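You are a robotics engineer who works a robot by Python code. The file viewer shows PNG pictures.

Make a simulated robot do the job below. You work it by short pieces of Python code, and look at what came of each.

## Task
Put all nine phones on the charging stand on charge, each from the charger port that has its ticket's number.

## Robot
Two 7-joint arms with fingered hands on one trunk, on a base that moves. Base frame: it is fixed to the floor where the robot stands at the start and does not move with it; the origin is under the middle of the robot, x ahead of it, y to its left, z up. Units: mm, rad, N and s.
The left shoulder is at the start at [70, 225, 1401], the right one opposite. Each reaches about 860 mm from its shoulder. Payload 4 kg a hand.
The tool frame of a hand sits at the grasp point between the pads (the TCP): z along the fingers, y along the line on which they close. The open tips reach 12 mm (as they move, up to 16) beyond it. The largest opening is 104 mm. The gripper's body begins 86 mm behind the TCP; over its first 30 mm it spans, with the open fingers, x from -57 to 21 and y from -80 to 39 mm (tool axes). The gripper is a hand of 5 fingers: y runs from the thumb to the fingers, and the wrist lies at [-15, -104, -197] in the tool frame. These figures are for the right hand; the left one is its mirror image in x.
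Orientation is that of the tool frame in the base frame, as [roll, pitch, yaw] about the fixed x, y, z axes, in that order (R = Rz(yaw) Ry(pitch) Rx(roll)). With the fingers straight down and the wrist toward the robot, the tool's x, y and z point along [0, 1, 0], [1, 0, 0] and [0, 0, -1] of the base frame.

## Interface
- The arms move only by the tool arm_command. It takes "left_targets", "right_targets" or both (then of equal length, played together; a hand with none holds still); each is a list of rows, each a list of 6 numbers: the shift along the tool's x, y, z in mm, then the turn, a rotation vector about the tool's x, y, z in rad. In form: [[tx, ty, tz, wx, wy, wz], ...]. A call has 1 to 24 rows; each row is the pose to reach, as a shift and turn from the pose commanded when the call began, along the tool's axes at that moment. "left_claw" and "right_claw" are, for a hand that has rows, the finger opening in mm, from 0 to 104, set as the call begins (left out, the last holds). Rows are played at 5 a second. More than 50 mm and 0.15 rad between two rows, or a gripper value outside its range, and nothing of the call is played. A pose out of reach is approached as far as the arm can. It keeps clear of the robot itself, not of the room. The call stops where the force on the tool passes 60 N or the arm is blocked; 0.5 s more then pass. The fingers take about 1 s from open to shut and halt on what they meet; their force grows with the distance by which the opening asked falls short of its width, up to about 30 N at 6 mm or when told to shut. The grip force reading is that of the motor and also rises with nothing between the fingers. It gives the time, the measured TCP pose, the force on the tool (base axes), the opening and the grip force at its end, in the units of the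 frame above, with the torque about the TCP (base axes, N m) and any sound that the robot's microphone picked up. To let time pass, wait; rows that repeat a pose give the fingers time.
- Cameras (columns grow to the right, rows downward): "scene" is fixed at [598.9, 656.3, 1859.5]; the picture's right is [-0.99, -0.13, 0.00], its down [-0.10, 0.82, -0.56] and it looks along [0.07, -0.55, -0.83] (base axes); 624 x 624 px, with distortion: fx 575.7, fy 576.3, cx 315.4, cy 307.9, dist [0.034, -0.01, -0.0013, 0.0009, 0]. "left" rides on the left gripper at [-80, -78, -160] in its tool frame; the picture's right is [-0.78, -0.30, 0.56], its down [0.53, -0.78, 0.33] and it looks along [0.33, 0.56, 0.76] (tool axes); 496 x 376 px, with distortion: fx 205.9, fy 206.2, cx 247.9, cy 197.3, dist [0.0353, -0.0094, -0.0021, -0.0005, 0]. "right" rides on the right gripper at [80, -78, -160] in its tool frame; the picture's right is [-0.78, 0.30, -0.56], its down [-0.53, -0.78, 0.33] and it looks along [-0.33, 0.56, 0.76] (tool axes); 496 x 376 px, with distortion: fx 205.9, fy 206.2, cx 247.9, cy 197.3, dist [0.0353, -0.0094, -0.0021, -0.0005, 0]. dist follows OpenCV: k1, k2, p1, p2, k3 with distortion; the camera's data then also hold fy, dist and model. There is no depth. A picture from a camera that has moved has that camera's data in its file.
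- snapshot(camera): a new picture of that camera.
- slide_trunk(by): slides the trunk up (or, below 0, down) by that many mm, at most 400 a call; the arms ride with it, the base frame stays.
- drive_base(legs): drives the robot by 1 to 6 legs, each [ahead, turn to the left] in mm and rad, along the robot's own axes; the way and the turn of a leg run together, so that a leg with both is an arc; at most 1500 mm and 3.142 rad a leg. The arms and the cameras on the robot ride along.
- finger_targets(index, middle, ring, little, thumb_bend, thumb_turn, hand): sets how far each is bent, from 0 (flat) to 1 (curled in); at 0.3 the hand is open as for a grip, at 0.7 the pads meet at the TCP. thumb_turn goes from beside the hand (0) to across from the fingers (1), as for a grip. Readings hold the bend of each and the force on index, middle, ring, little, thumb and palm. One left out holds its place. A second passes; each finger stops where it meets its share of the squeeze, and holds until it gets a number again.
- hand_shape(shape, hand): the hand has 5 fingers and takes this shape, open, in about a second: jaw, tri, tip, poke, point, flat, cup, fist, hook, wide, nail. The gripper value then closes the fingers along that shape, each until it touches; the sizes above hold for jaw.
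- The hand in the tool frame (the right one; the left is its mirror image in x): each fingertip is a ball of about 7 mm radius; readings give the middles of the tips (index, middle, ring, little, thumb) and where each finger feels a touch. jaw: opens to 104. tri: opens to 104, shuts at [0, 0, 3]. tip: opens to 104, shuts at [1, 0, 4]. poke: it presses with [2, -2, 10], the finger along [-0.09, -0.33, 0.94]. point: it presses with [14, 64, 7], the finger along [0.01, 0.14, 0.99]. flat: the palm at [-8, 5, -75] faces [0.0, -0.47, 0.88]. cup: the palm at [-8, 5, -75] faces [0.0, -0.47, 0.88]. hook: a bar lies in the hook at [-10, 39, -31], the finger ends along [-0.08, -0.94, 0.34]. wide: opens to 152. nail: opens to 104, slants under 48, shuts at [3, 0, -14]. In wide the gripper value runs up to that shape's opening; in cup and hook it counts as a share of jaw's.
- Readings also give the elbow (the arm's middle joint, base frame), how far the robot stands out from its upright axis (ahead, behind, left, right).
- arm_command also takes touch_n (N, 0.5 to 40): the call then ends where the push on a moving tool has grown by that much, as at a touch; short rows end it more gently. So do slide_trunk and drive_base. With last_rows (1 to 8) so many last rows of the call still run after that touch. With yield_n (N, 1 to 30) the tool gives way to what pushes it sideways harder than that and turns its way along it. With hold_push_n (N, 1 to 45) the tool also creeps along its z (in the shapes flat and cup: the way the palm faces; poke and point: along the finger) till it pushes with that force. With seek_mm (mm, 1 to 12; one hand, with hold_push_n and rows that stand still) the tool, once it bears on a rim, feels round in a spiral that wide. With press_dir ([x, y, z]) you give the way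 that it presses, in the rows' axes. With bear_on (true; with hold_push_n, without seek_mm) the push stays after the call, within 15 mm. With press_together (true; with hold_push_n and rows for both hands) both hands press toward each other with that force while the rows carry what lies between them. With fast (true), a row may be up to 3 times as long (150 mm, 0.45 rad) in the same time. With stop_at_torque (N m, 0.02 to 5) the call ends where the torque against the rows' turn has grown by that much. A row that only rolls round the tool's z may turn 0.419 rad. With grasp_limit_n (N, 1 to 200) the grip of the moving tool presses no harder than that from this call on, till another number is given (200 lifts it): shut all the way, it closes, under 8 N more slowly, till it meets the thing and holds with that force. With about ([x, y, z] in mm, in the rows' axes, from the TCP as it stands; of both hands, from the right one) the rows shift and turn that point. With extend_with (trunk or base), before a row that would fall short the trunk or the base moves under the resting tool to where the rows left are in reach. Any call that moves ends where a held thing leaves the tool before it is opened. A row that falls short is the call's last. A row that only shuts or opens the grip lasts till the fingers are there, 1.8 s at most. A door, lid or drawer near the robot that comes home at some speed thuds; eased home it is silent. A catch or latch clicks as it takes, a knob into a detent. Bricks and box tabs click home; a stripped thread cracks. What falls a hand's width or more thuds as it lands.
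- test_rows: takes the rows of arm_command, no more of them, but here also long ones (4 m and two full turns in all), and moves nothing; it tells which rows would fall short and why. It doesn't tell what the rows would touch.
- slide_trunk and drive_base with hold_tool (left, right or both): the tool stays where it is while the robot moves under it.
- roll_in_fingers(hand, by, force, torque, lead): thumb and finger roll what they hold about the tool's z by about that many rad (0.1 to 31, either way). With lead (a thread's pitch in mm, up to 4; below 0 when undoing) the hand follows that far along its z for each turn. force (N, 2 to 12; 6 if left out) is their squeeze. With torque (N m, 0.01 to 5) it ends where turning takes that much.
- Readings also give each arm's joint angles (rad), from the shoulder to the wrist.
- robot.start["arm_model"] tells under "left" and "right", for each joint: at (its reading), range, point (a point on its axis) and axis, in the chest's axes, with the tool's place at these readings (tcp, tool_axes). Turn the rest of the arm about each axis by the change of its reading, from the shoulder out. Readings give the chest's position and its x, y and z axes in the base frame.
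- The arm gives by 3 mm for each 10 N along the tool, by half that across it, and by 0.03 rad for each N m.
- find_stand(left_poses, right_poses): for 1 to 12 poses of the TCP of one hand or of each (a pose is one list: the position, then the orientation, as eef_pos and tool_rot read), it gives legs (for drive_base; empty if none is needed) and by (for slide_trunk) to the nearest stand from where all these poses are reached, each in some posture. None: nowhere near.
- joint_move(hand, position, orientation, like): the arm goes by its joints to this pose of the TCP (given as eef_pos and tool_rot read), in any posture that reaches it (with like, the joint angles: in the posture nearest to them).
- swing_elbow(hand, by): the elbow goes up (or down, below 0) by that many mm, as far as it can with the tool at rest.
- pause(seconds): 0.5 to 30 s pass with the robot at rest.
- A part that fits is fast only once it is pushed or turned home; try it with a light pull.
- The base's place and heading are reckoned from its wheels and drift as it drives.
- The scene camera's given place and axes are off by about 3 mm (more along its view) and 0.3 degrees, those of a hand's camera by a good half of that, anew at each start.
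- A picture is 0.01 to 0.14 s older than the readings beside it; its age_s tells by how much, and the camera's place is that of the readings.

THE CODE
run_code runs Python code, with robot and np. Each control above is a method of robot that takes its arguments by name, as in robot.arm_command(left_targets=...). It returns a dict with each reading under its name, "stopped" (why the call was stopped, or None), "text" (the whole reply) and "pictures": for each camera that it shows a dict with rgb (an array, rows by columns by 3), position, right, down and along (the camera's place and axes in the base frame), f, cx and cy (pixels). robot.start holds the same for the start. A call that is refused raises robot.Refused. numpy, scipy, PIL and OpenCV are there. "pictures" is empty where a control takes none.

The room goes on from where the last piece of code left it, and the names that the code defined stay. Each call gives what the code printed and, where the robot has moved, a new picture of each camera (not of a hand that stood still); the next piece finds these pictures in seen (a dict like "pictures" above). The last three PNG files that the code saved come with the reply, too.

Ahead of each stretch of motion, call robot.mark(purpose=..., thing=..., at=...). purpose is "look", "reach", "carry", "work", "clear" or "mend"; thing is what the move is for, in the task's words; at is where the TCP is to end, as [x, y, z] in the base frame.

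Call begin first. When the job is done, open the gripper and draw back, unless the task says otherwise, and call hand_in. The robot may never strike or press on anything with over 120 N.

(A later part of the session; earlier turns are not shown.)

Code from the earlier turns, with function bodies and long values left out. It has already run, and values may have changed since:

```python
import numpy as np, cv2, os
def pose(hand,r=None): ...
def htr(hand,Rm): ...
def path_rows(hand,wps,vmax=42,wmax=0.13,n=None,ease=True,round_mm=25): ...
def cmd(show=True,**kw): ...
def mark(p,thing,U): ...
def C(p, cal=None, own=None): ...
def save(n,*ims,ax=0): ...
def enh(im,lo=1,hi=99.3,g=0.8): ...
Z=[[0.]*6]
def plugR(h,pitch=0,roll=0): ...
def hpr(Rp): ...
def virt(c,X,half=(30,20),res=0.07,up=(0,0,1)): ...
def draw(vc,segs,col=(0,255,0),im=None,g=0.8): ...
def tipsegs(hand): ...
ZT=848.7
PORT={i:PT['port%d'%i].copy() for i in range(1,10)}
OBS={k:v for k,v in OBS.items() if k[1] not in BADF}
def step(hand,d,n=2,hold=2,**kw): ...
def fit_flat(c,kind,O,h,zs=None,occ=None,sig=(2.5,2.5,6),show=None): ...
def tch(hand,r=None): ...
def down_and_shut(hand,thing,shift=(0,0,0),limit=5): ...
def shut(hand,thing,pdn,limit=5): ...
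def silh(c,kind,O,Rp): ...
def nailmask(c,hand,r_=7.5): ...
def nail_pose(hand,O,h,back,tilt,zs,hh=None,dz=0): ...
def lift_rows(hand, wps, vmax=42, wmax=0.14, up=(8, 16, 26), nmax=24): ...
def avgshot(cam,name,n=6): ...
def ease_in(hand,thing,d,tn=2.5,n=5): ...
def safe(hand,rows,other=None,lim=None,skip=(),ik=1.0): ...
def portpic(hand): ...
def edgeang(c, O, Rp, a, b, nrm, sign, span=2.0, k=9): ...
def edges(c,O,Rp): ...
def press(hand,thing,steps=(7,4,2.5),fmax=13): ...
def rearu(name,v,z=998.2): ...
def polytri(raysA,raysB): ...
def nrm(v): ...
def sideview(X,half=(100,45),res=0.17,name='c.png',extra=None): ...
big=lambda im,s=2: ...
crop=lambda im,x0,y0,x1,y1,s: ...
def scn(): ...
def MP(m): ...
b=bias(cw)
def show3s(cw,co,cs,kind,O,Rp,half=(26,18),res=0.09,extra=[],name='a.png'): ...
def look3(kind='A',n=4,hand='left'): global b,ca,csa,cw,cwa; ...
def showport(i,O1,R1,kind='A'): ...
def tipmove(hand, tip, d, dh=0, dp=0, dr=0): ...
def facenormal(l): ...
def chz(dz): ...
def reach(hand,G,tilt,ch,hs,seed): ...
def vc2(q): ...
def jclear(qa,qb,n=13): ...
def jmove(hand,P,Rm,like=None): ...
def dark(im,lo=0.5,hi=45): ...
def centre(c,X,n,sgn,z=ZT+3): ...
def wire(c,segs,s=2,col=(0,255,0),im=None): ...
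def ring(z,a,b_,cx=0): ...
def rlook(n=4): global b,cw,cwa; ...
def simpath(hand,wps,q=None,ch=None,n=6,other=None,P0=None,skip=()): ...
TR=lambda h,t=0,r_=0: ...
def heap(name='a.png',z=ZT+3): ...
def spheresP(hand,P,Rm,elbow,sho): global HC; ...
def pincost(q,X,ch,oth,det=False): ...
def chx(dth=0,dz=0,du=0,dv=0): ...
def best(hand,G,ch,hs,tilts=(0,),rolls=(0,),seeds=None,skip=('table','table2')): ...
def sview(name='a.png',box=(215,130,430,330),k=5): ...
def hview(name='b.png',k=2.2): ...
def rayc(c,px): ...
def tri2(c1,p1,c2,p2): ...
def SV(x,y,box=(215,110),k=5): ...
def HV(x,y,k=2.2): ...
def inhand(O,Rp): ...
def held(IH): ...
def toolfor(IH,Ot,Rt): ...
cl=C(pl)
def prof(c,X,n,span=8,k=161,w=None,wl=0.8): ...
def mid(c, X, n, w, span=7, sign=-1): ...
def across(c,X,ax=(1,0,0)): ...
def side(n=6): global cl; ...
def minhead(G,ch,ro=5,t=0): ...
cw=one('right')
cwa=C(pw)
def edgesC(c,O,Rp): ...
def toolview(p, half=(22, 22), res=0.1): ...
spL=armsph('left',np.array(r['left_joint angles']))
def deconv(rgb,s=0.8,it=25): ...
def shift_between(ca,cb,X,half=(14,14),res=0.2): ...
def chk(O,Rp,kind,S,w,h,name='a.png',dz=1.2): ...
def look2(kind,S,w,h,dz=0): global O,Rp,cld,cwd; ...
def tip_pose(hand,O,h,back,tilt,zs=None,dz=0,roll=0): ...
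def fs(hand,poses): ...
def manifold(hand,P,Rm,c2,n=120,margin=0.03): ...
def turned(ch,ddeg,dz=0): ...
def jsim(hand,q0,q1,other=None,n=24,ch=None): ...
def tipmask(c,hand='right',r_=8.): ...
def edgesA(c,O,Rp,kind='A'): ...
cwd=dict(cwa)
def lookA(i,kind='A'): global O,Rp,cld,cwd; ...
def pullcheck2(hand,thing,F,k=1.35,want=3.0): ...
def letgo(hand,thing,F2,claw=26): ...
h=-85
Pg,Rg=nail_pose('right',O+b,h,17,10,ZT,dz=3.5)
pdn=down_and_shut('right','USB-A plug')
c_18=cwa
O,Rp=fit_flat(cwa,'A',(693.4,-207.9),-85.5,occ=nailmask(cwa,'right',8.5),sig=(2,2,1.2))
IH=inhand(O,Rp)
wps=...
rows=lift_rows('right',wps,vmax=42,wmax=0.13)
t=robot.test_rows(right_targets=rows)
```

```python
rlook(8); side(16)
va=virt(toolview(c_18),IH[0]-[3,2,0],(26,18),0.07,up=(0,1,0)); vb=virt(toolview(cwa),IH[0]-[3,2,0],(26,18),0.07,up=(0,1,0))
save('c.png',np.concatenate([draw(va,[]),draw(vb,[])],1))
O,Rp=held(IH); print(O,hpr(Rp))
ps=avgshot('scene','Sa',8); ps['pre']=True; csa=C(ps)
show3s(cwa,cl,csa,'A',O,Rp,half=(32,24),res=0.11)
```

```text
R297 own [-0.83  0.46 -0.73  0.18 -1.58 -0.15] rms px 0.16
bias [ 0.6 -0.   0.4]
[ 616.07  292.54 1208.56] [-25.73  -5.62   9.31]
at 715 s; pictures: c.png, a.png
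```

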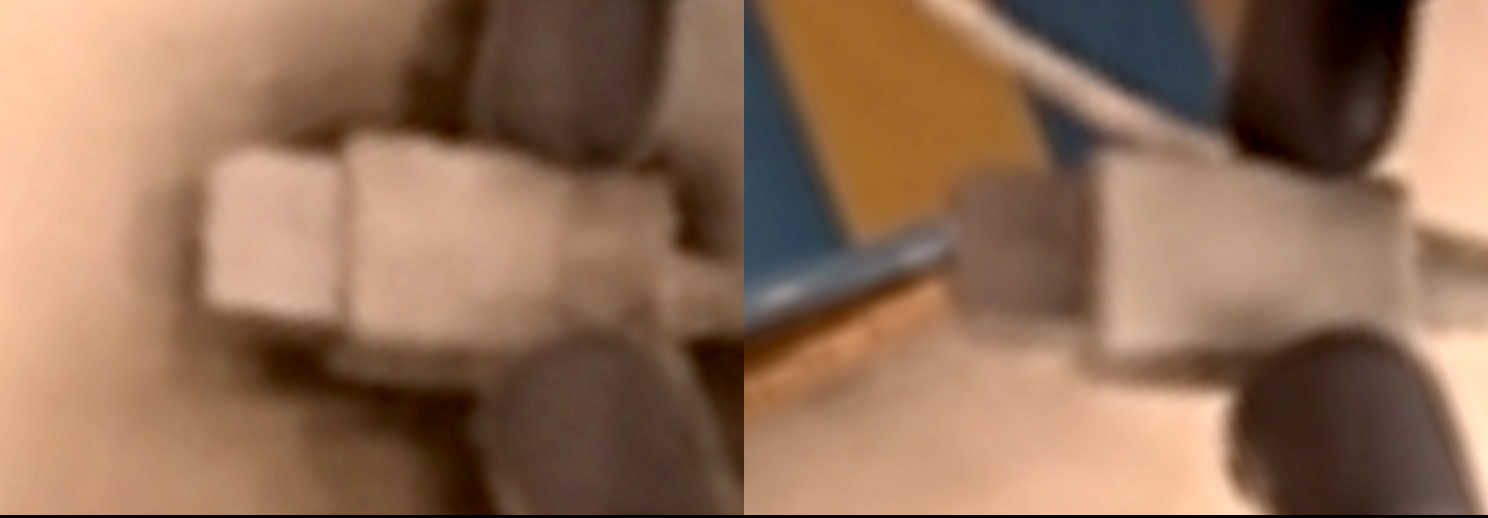

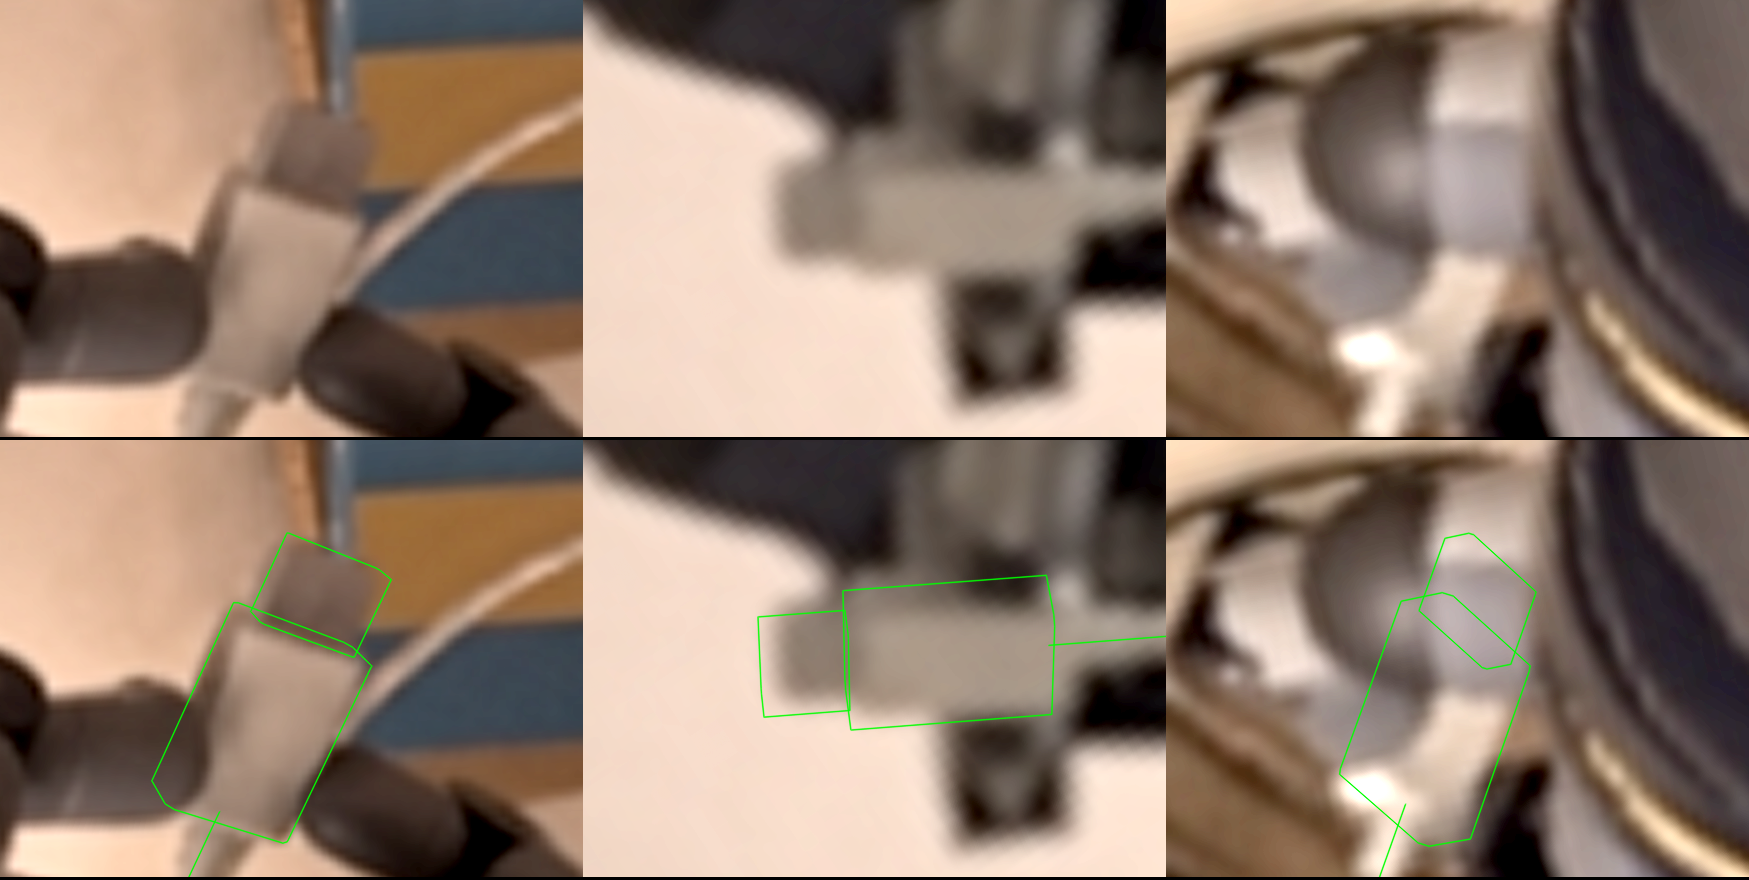

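```python
Pt,Rt=toolfor(IH,PORT[4]+[-9.8-11,0,0],plugR(0,-2,3)); print(PORT[4],Pt,htr('right',Rt))
wps=[((585,420,1200),TR(-20,5,8)),((650,420,1150),TR(-10,8,5)),((735,365,1060),TR(0,9,3)),(Pt+[-8,0,22],Rt),(Pt,Rt)]
rows=path_rows('right',wps,vmax=36,wmax=0.13)
safe('right',rows,spL,skip=('cordsD','cordsA'))
t=robot.test_rows(right_targets=rows); print(t['text'][:300])
if 'every row' in t['text']:
    mark('carry','USB-A plug of phone 4 to port 4',Pt); r=cmd(right_targets=rows); print(tch('right'))
    cs=scn(); lookA(4); sview('b.png',box=(150,200,430,500),k=3.6); hview('c.png')
```

```text
[827.04 344.77 994.22] [789.16 343.86 984.55] [1.52 8.22 3.31]
right 14 rows; q [ 1.46 -0.08 -2.18  1.08 -1.66  1.53 -0.19] {'charger': (22.4, 13), 'ikerr': (-0.0, 13)}
every row is in reach
right fingertips at the last pose, as now bent (base frame): [[839.0, 177.0, 998.0], [823.0, 191.0, 1042.0], [807.0, 196.0, 1046.0], [794.0, 199.0, 1050.0], [843.0, 203.0, 1002.0]]
t 718.7 stopped None
  right P [788.6 344.8 985.3] h/t/r [1.5 8.6 3.3] F [-0.6  1.6 -0.7] w 10.2 g 5.1 tips [3.5, 12.5, -12.6] [3.0, -14.3, -14.7] ff [6.5, 0.0, 0.1, 0.1, 6.3, 0.1] elb [ 645.  173. 1322.] q [ 1.37 -0.02 -1.99  1.09 -1.85  1.65 -0.2 ]
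  >> right joints allow a turn about the tool's z of: [3.491, -1.92]
{0: [1.7, 7.7, -11.4], 4: [2.8, -9.0, -14.8]}
R299 own [-1.05 -0.17 -0.79  0.19 -0.61 -0.13] rms px 0.18
bias [-1.6  0.2 -0.3]
held [807.79 345.56 995.74] [-0.  -1.6  3. ] tip depth -9.5
at 719 s; pictures: scene, right, a.png, b.png, c.png
```

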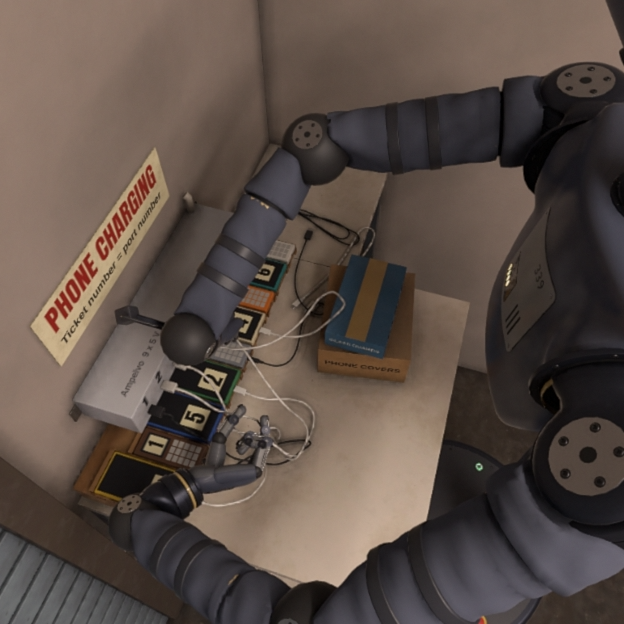

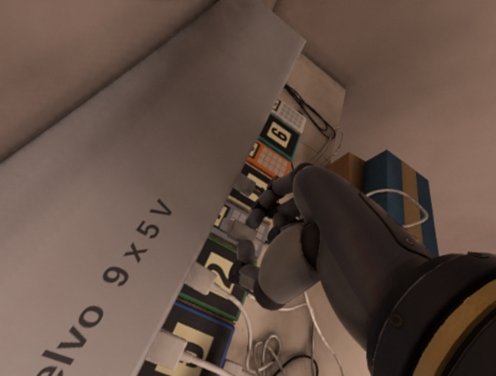

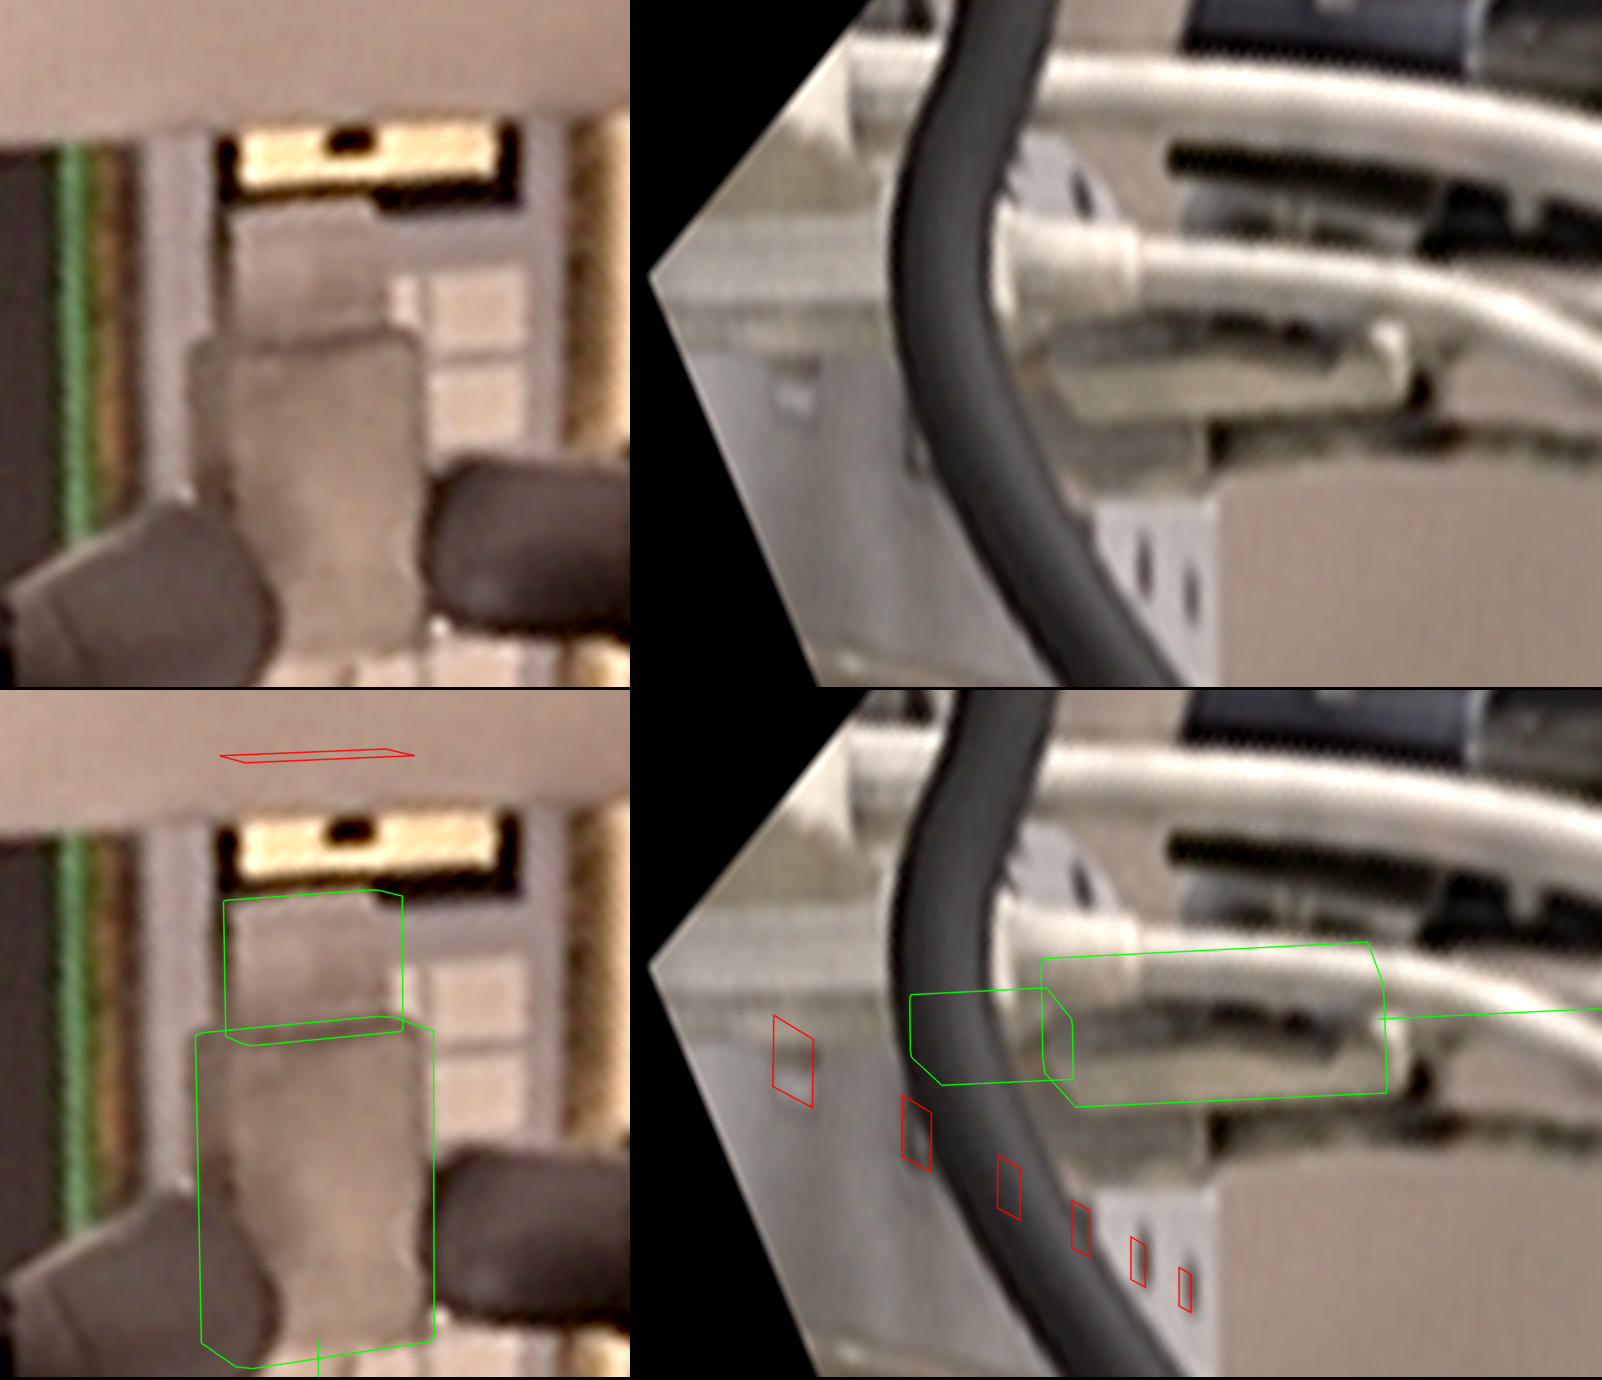

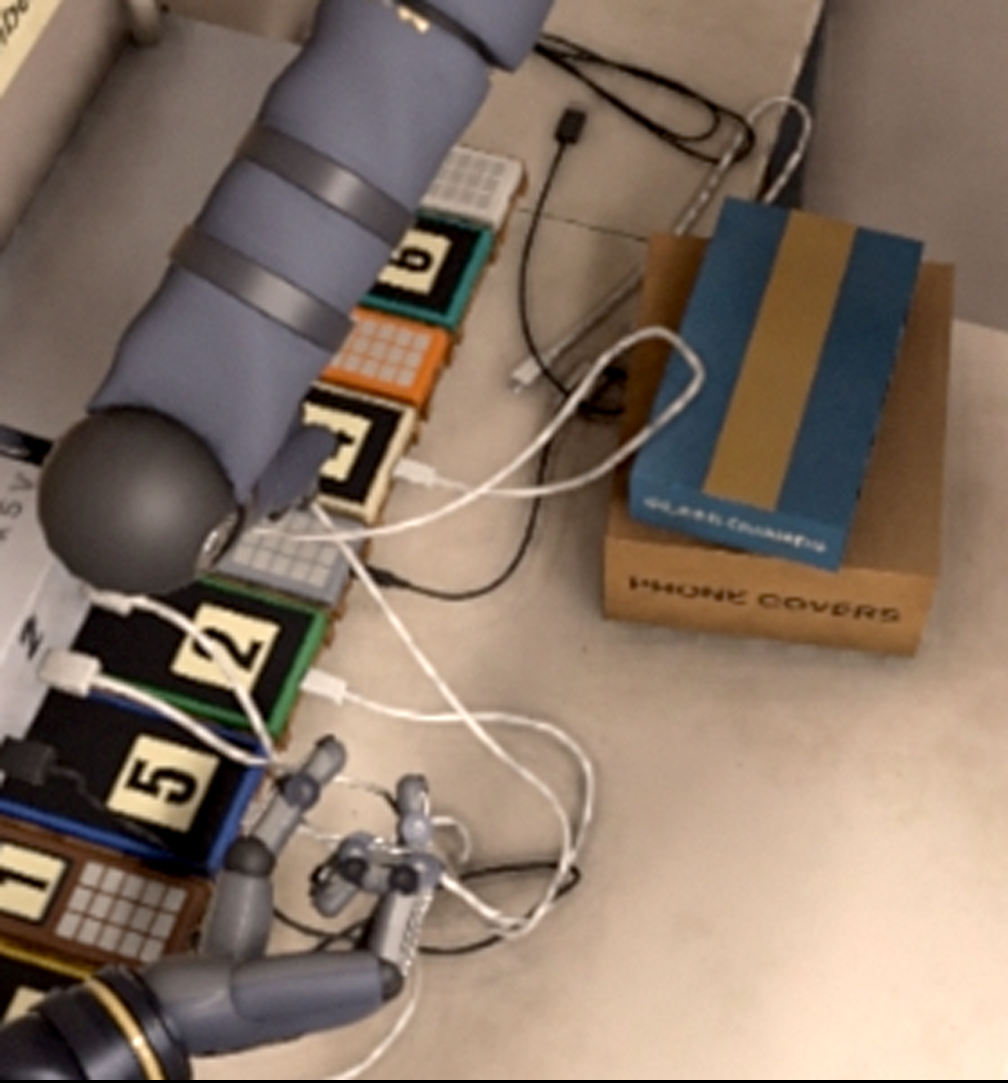

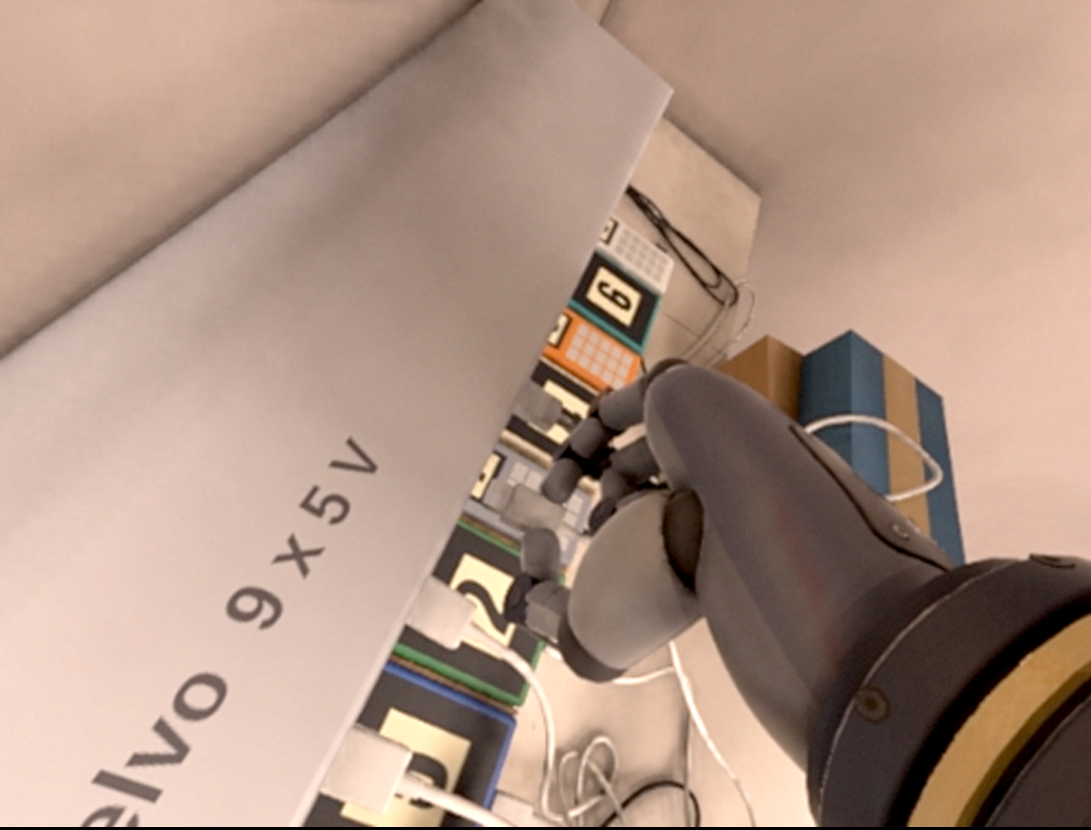

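```python
IH=inhand(np.array([807.6,346.0,995.1]),plugR(1,-1.6,3))
Pt,Rt=toolfor(IH,PORT[4]+[-12.3,0,0.1],plugR(0,-0.5,3)); 
rows=path_rows('right',[(Pt,Rt)],n=3); rows+=[rows[-1]]
safe('right',rows,spL,skip=('cordsD','cordsA')); mark('carry','USB-A plug of phone 4 to port 4',Pt)
r=cmd(right_targets=rows); print(tch('right'))
lookA(4); P,Rm=pose('right')
v1=virt(cwd,O+[-10,25,0],(36,28),0.07,up=(1,0,0)); save('b.png',draw(v1,silh(cwa,'A',PORT[3]-[.5,0,0],plugR(0))))
```

```text
right 4 rows; q [ 1.36 -0.03 -1.99  1.06 -1.86  1.64 -0.19] {'charger': (18.1, 3), 'ikerr': (-0.1, 1)}
t 719.7 stopped None
  right P [797.4 343.1 984.8] h/t/r [0.8 9.2 3.5] F [0.5 0.1 0. ] w 10.3 g 5.8 tips [3.7, 12.0, -13.6] [3.0, -14.3, -14.7] ff [6.2, 0.0, 0.0, 0.1, 6.1, 0.0] elb [ 646.  176. 1320.] q [ 1.36 -0.03 -1.99  1.06 -1.86  1.64 -0.2 ]
  >> right joints allow a turn about the tool's z of: [3.491, -1.92]
{0: [2.0, 7.3, -12.2], 4: [2.7, -8.9, -14.8]}
R300 own [-0.97  0.06 -0.5  -0.23 -0.1   0.53] rms px 0.45
bias [-0.2 -0.3  0.4]
held [814.85 344.51 994.17] [ 0.2 -1.   3.2] tip depth -2.4
at 720 s; pictures: scene, right, a.png, b.png
```

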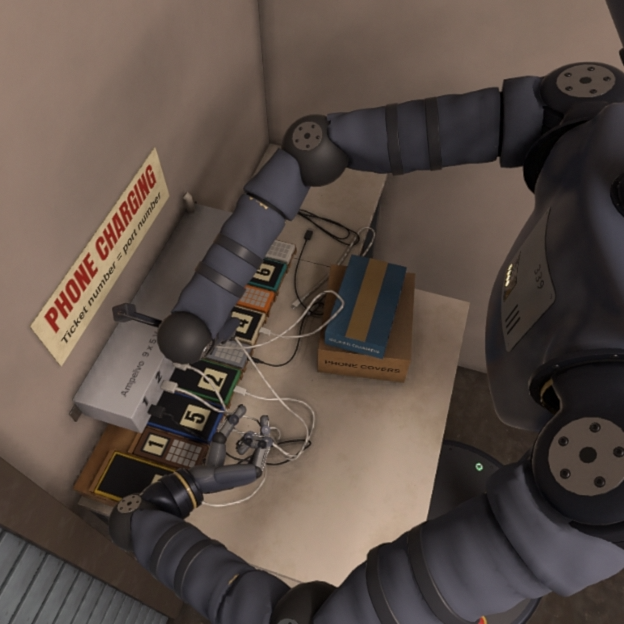

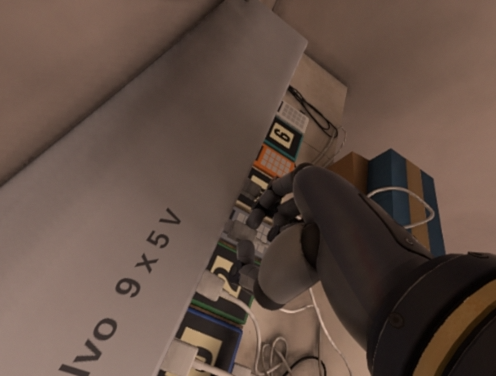

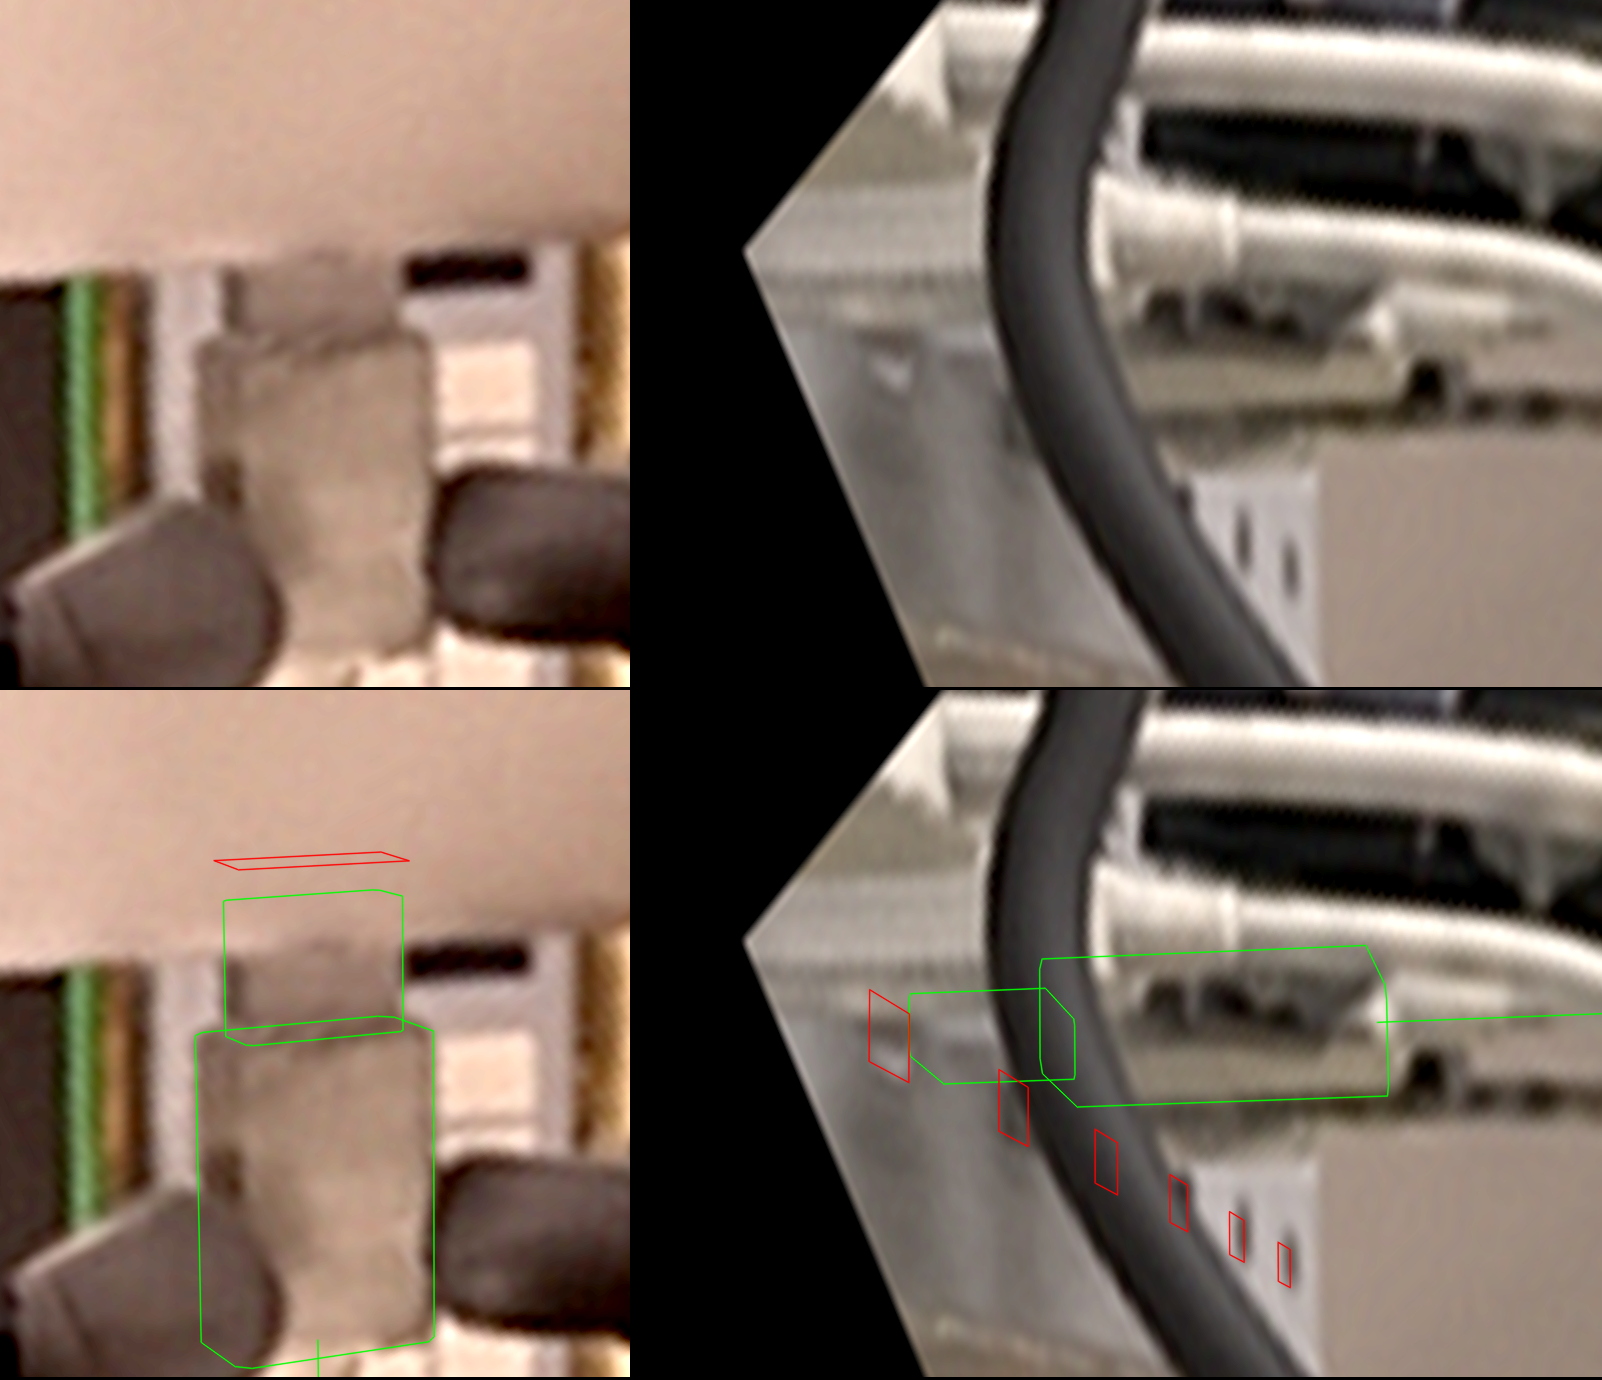

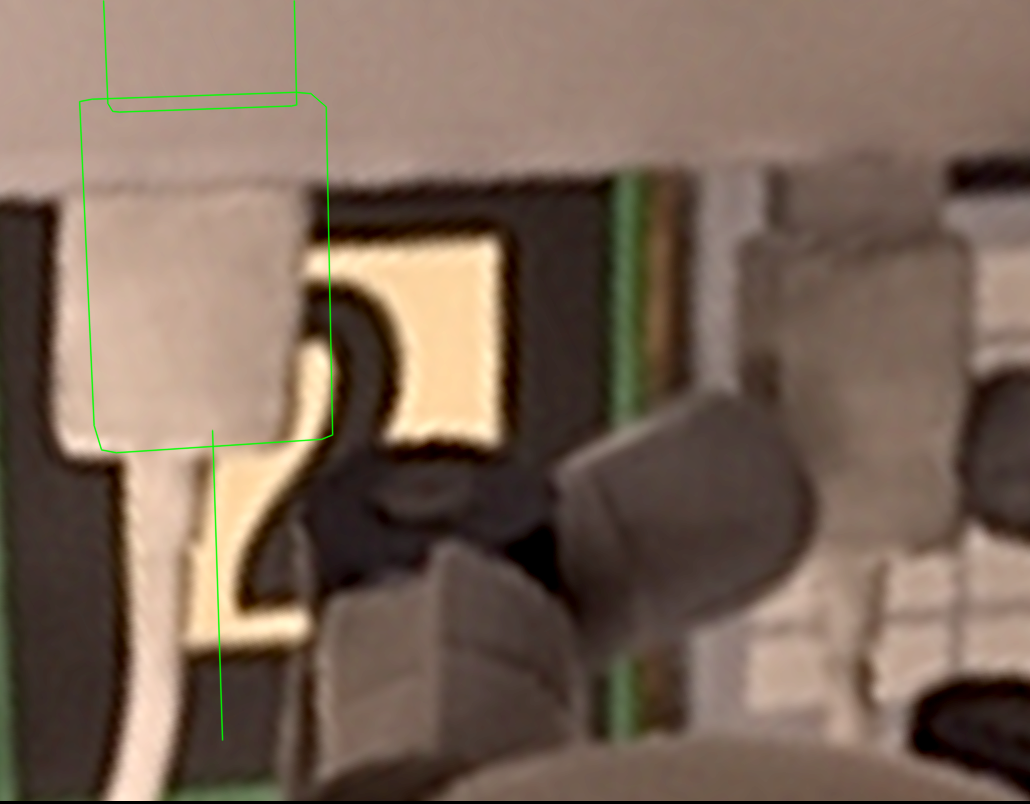

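```python
ims=[]
for i in (2,3,5):
    v1=virt(cwd,PORT[i]-[13,0,0],(18,18),0.07,up=(1,0,0)); ims.append(draw(v1,silh(cwa,'A',PORT[i]-[.5,0,0],plugR(0))))
save('a.png',*ims,ax=1); print({i:PORT[i].round(1) for i in PORT})
print([f for (k,f) in OBS if k==cw['name']])
```

```text
{1: array([826.7, 482.6, 994.3]), 2: array([826.8, 436.7, 994.2]), 3: array([826.9, 390.7, 994.3]), 4: array([827. , 344.8, 994.2]), 5: array([827.1, 298.8, 994.2]), 6: array([827.2, 252.9, 994.2]), 7: array([827.3, 206.9, 994.2]), 8: array([827.4, 160.9, 994.2]), 9: array([827.5, 115. , 994.1])}
['g5_0', 'g5_2', 'g4_1', 'g4_2', 'g9_3', 'g6_0', 'g6_1', 'g6_2', 'g6_3', 'g6_4', 't6']
at 720 s; pictures: a.png
```

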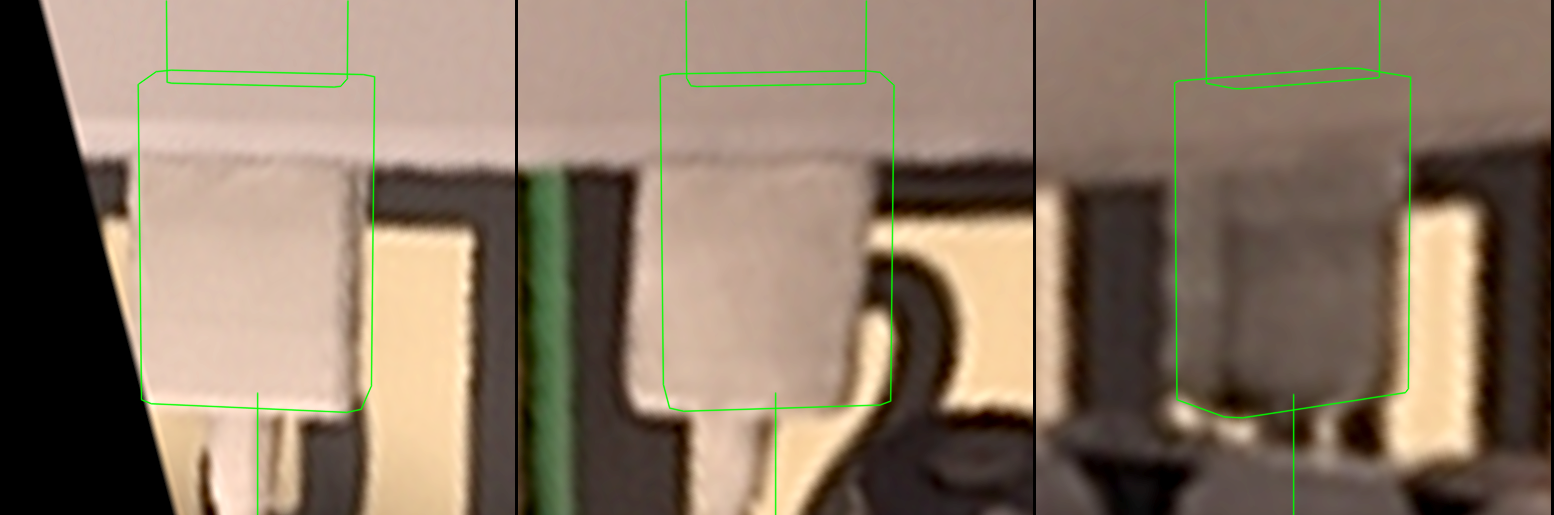

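```python
r=ease_in('right','USB-A plug into port 4',(7,0.6,0.2),tn=2.5,n=5)
lookA(4)
```

```text
moved [ 4.6  0.6 -0.2] F [-0.9 -0.9  0.3] w 9.7 stopped in row 6 (right hand): the force on the tool changed by as much as was asked; the commanded pose now lies on the row's line, as far along as the tool got [] {0: [2.2, 7.5, -12.7], 4: [2.0, -8.7, -14.4]}
R301 own [-0.85  0.55 -0.1  -0.69 -0.51  0.25] rms px 0.28
bias [-0.1 -0.4  0.2]
held [819.35 345.17 994.22] [ 0.2 -0.9  3.2] tip depth 2.1
at 721 s; pictures: scene, right, a.png
```

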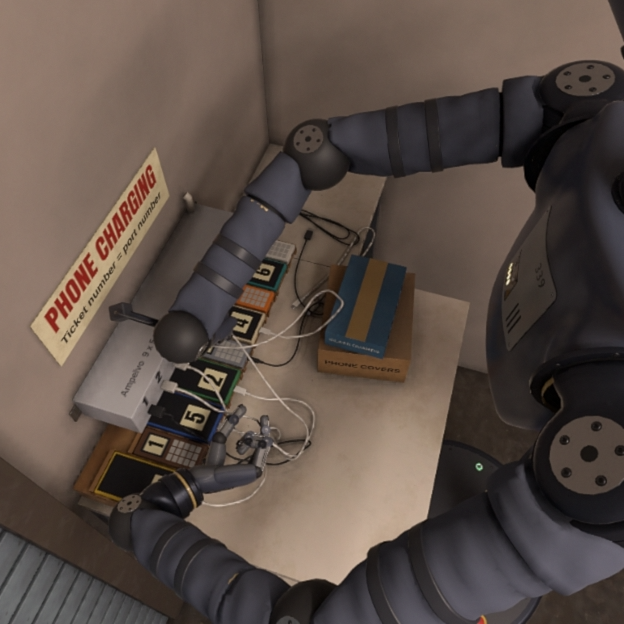

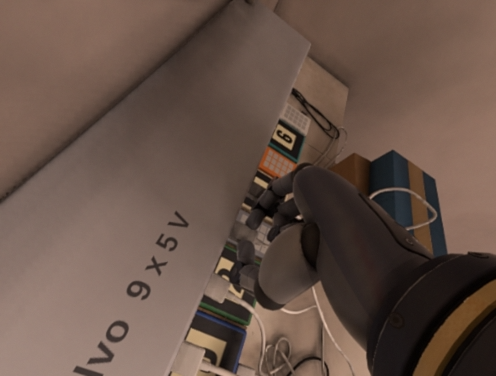

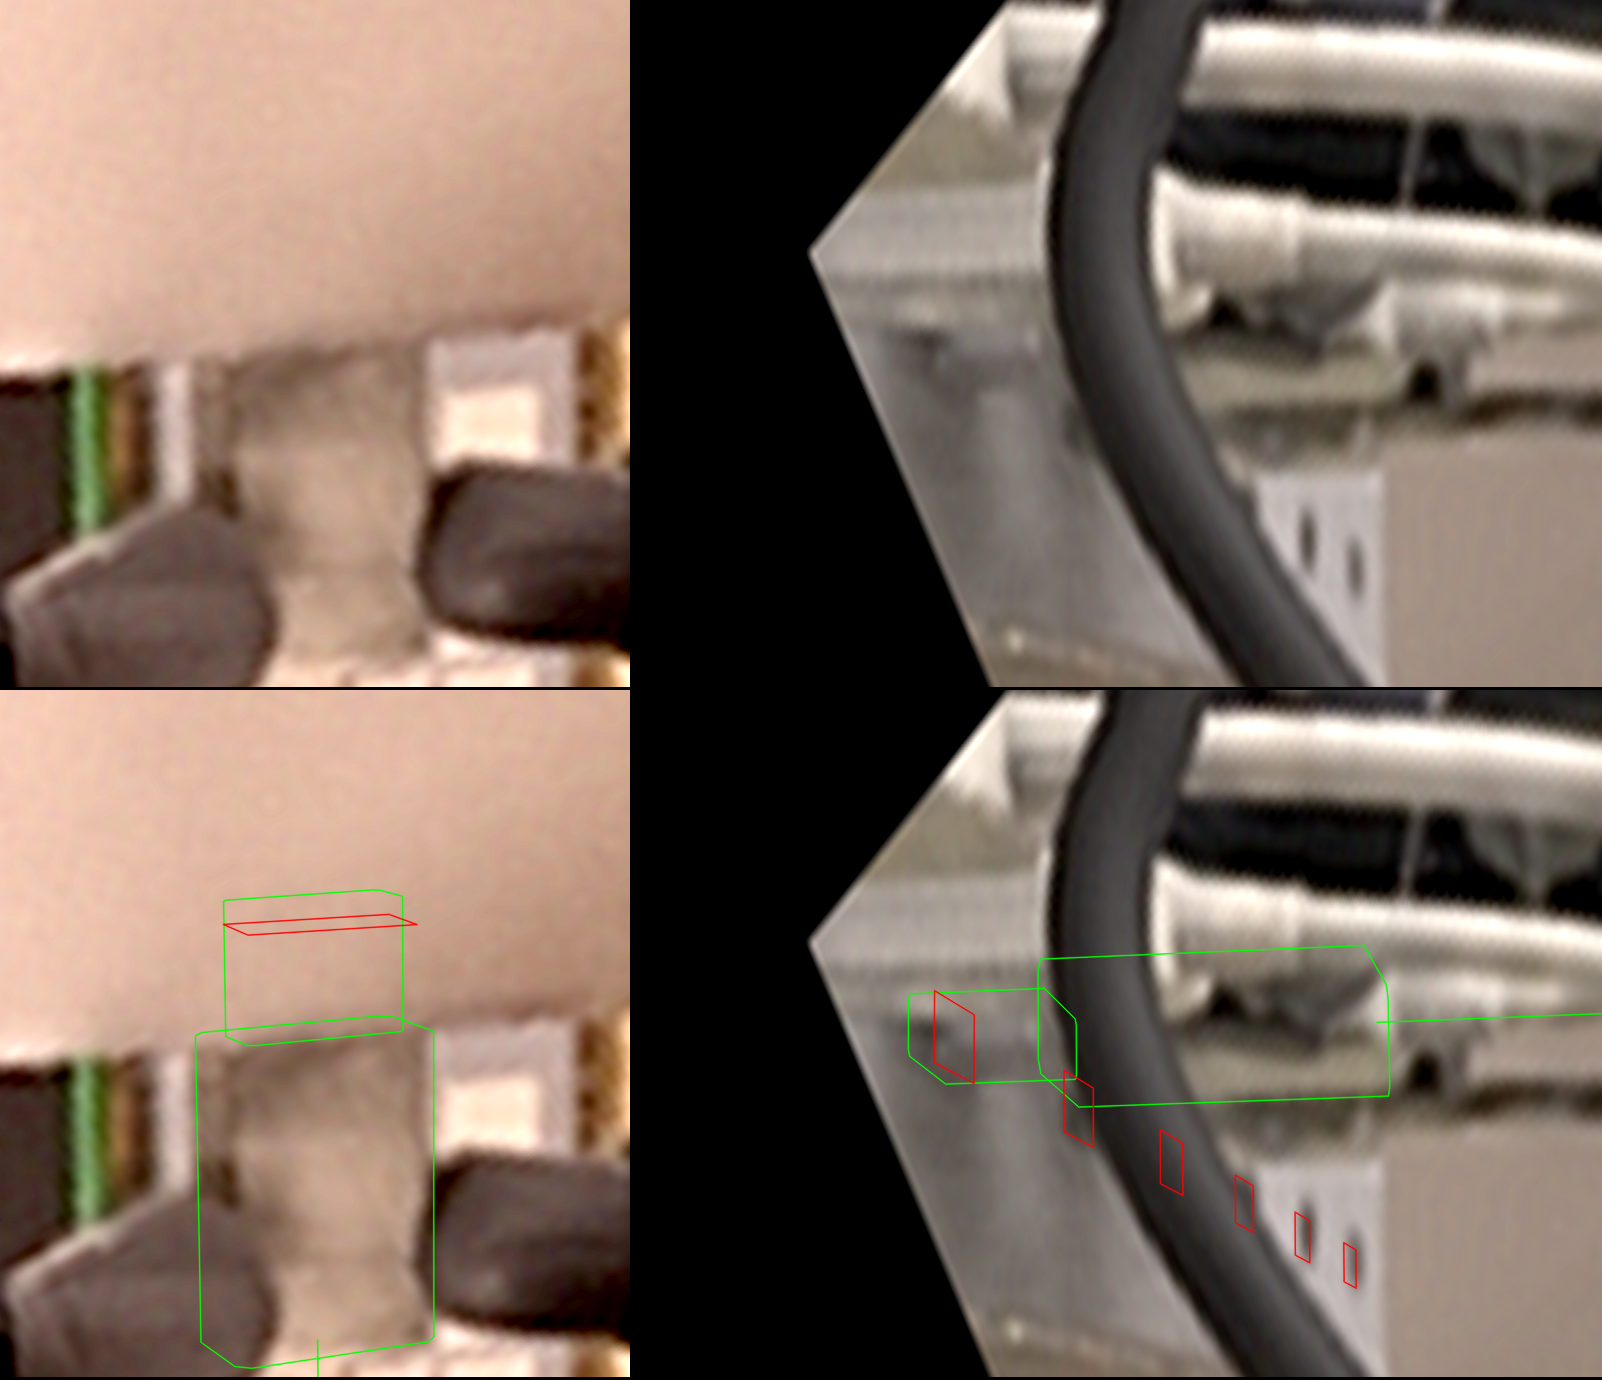

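```python
mark('work','press home USB-A plug in port 4',pose('right')[0]+[8,0,0])
r,F,heard=step('right',[4,0,0],n=3,hold=2,grasp_limit_n=20); print(r['right_grip_force'],r['right_finger forces'])
lookA(4)
```

```text
P [804.5 343.2 985. ] F [-5.6 -1.6  0.4] w 9.7 ff 17.9 touch [1.5, 7.0, -11.2] [0.8, -9.8, -10.9] [] None
19.7 [17.9, 0.0, 0.0, 0.0, 15.3, 0.0]
R302 own [-0.21  0.38 -0.23 -0.49 -0.09  0.39] rms px 0.27
bias [ 0.9 -0.6  0.1]
held [820.89 344.78 994.64] [ 0.2 -0.9  3.2] tip depth 3.7
at 723 s; pictures: scene, a.png
```

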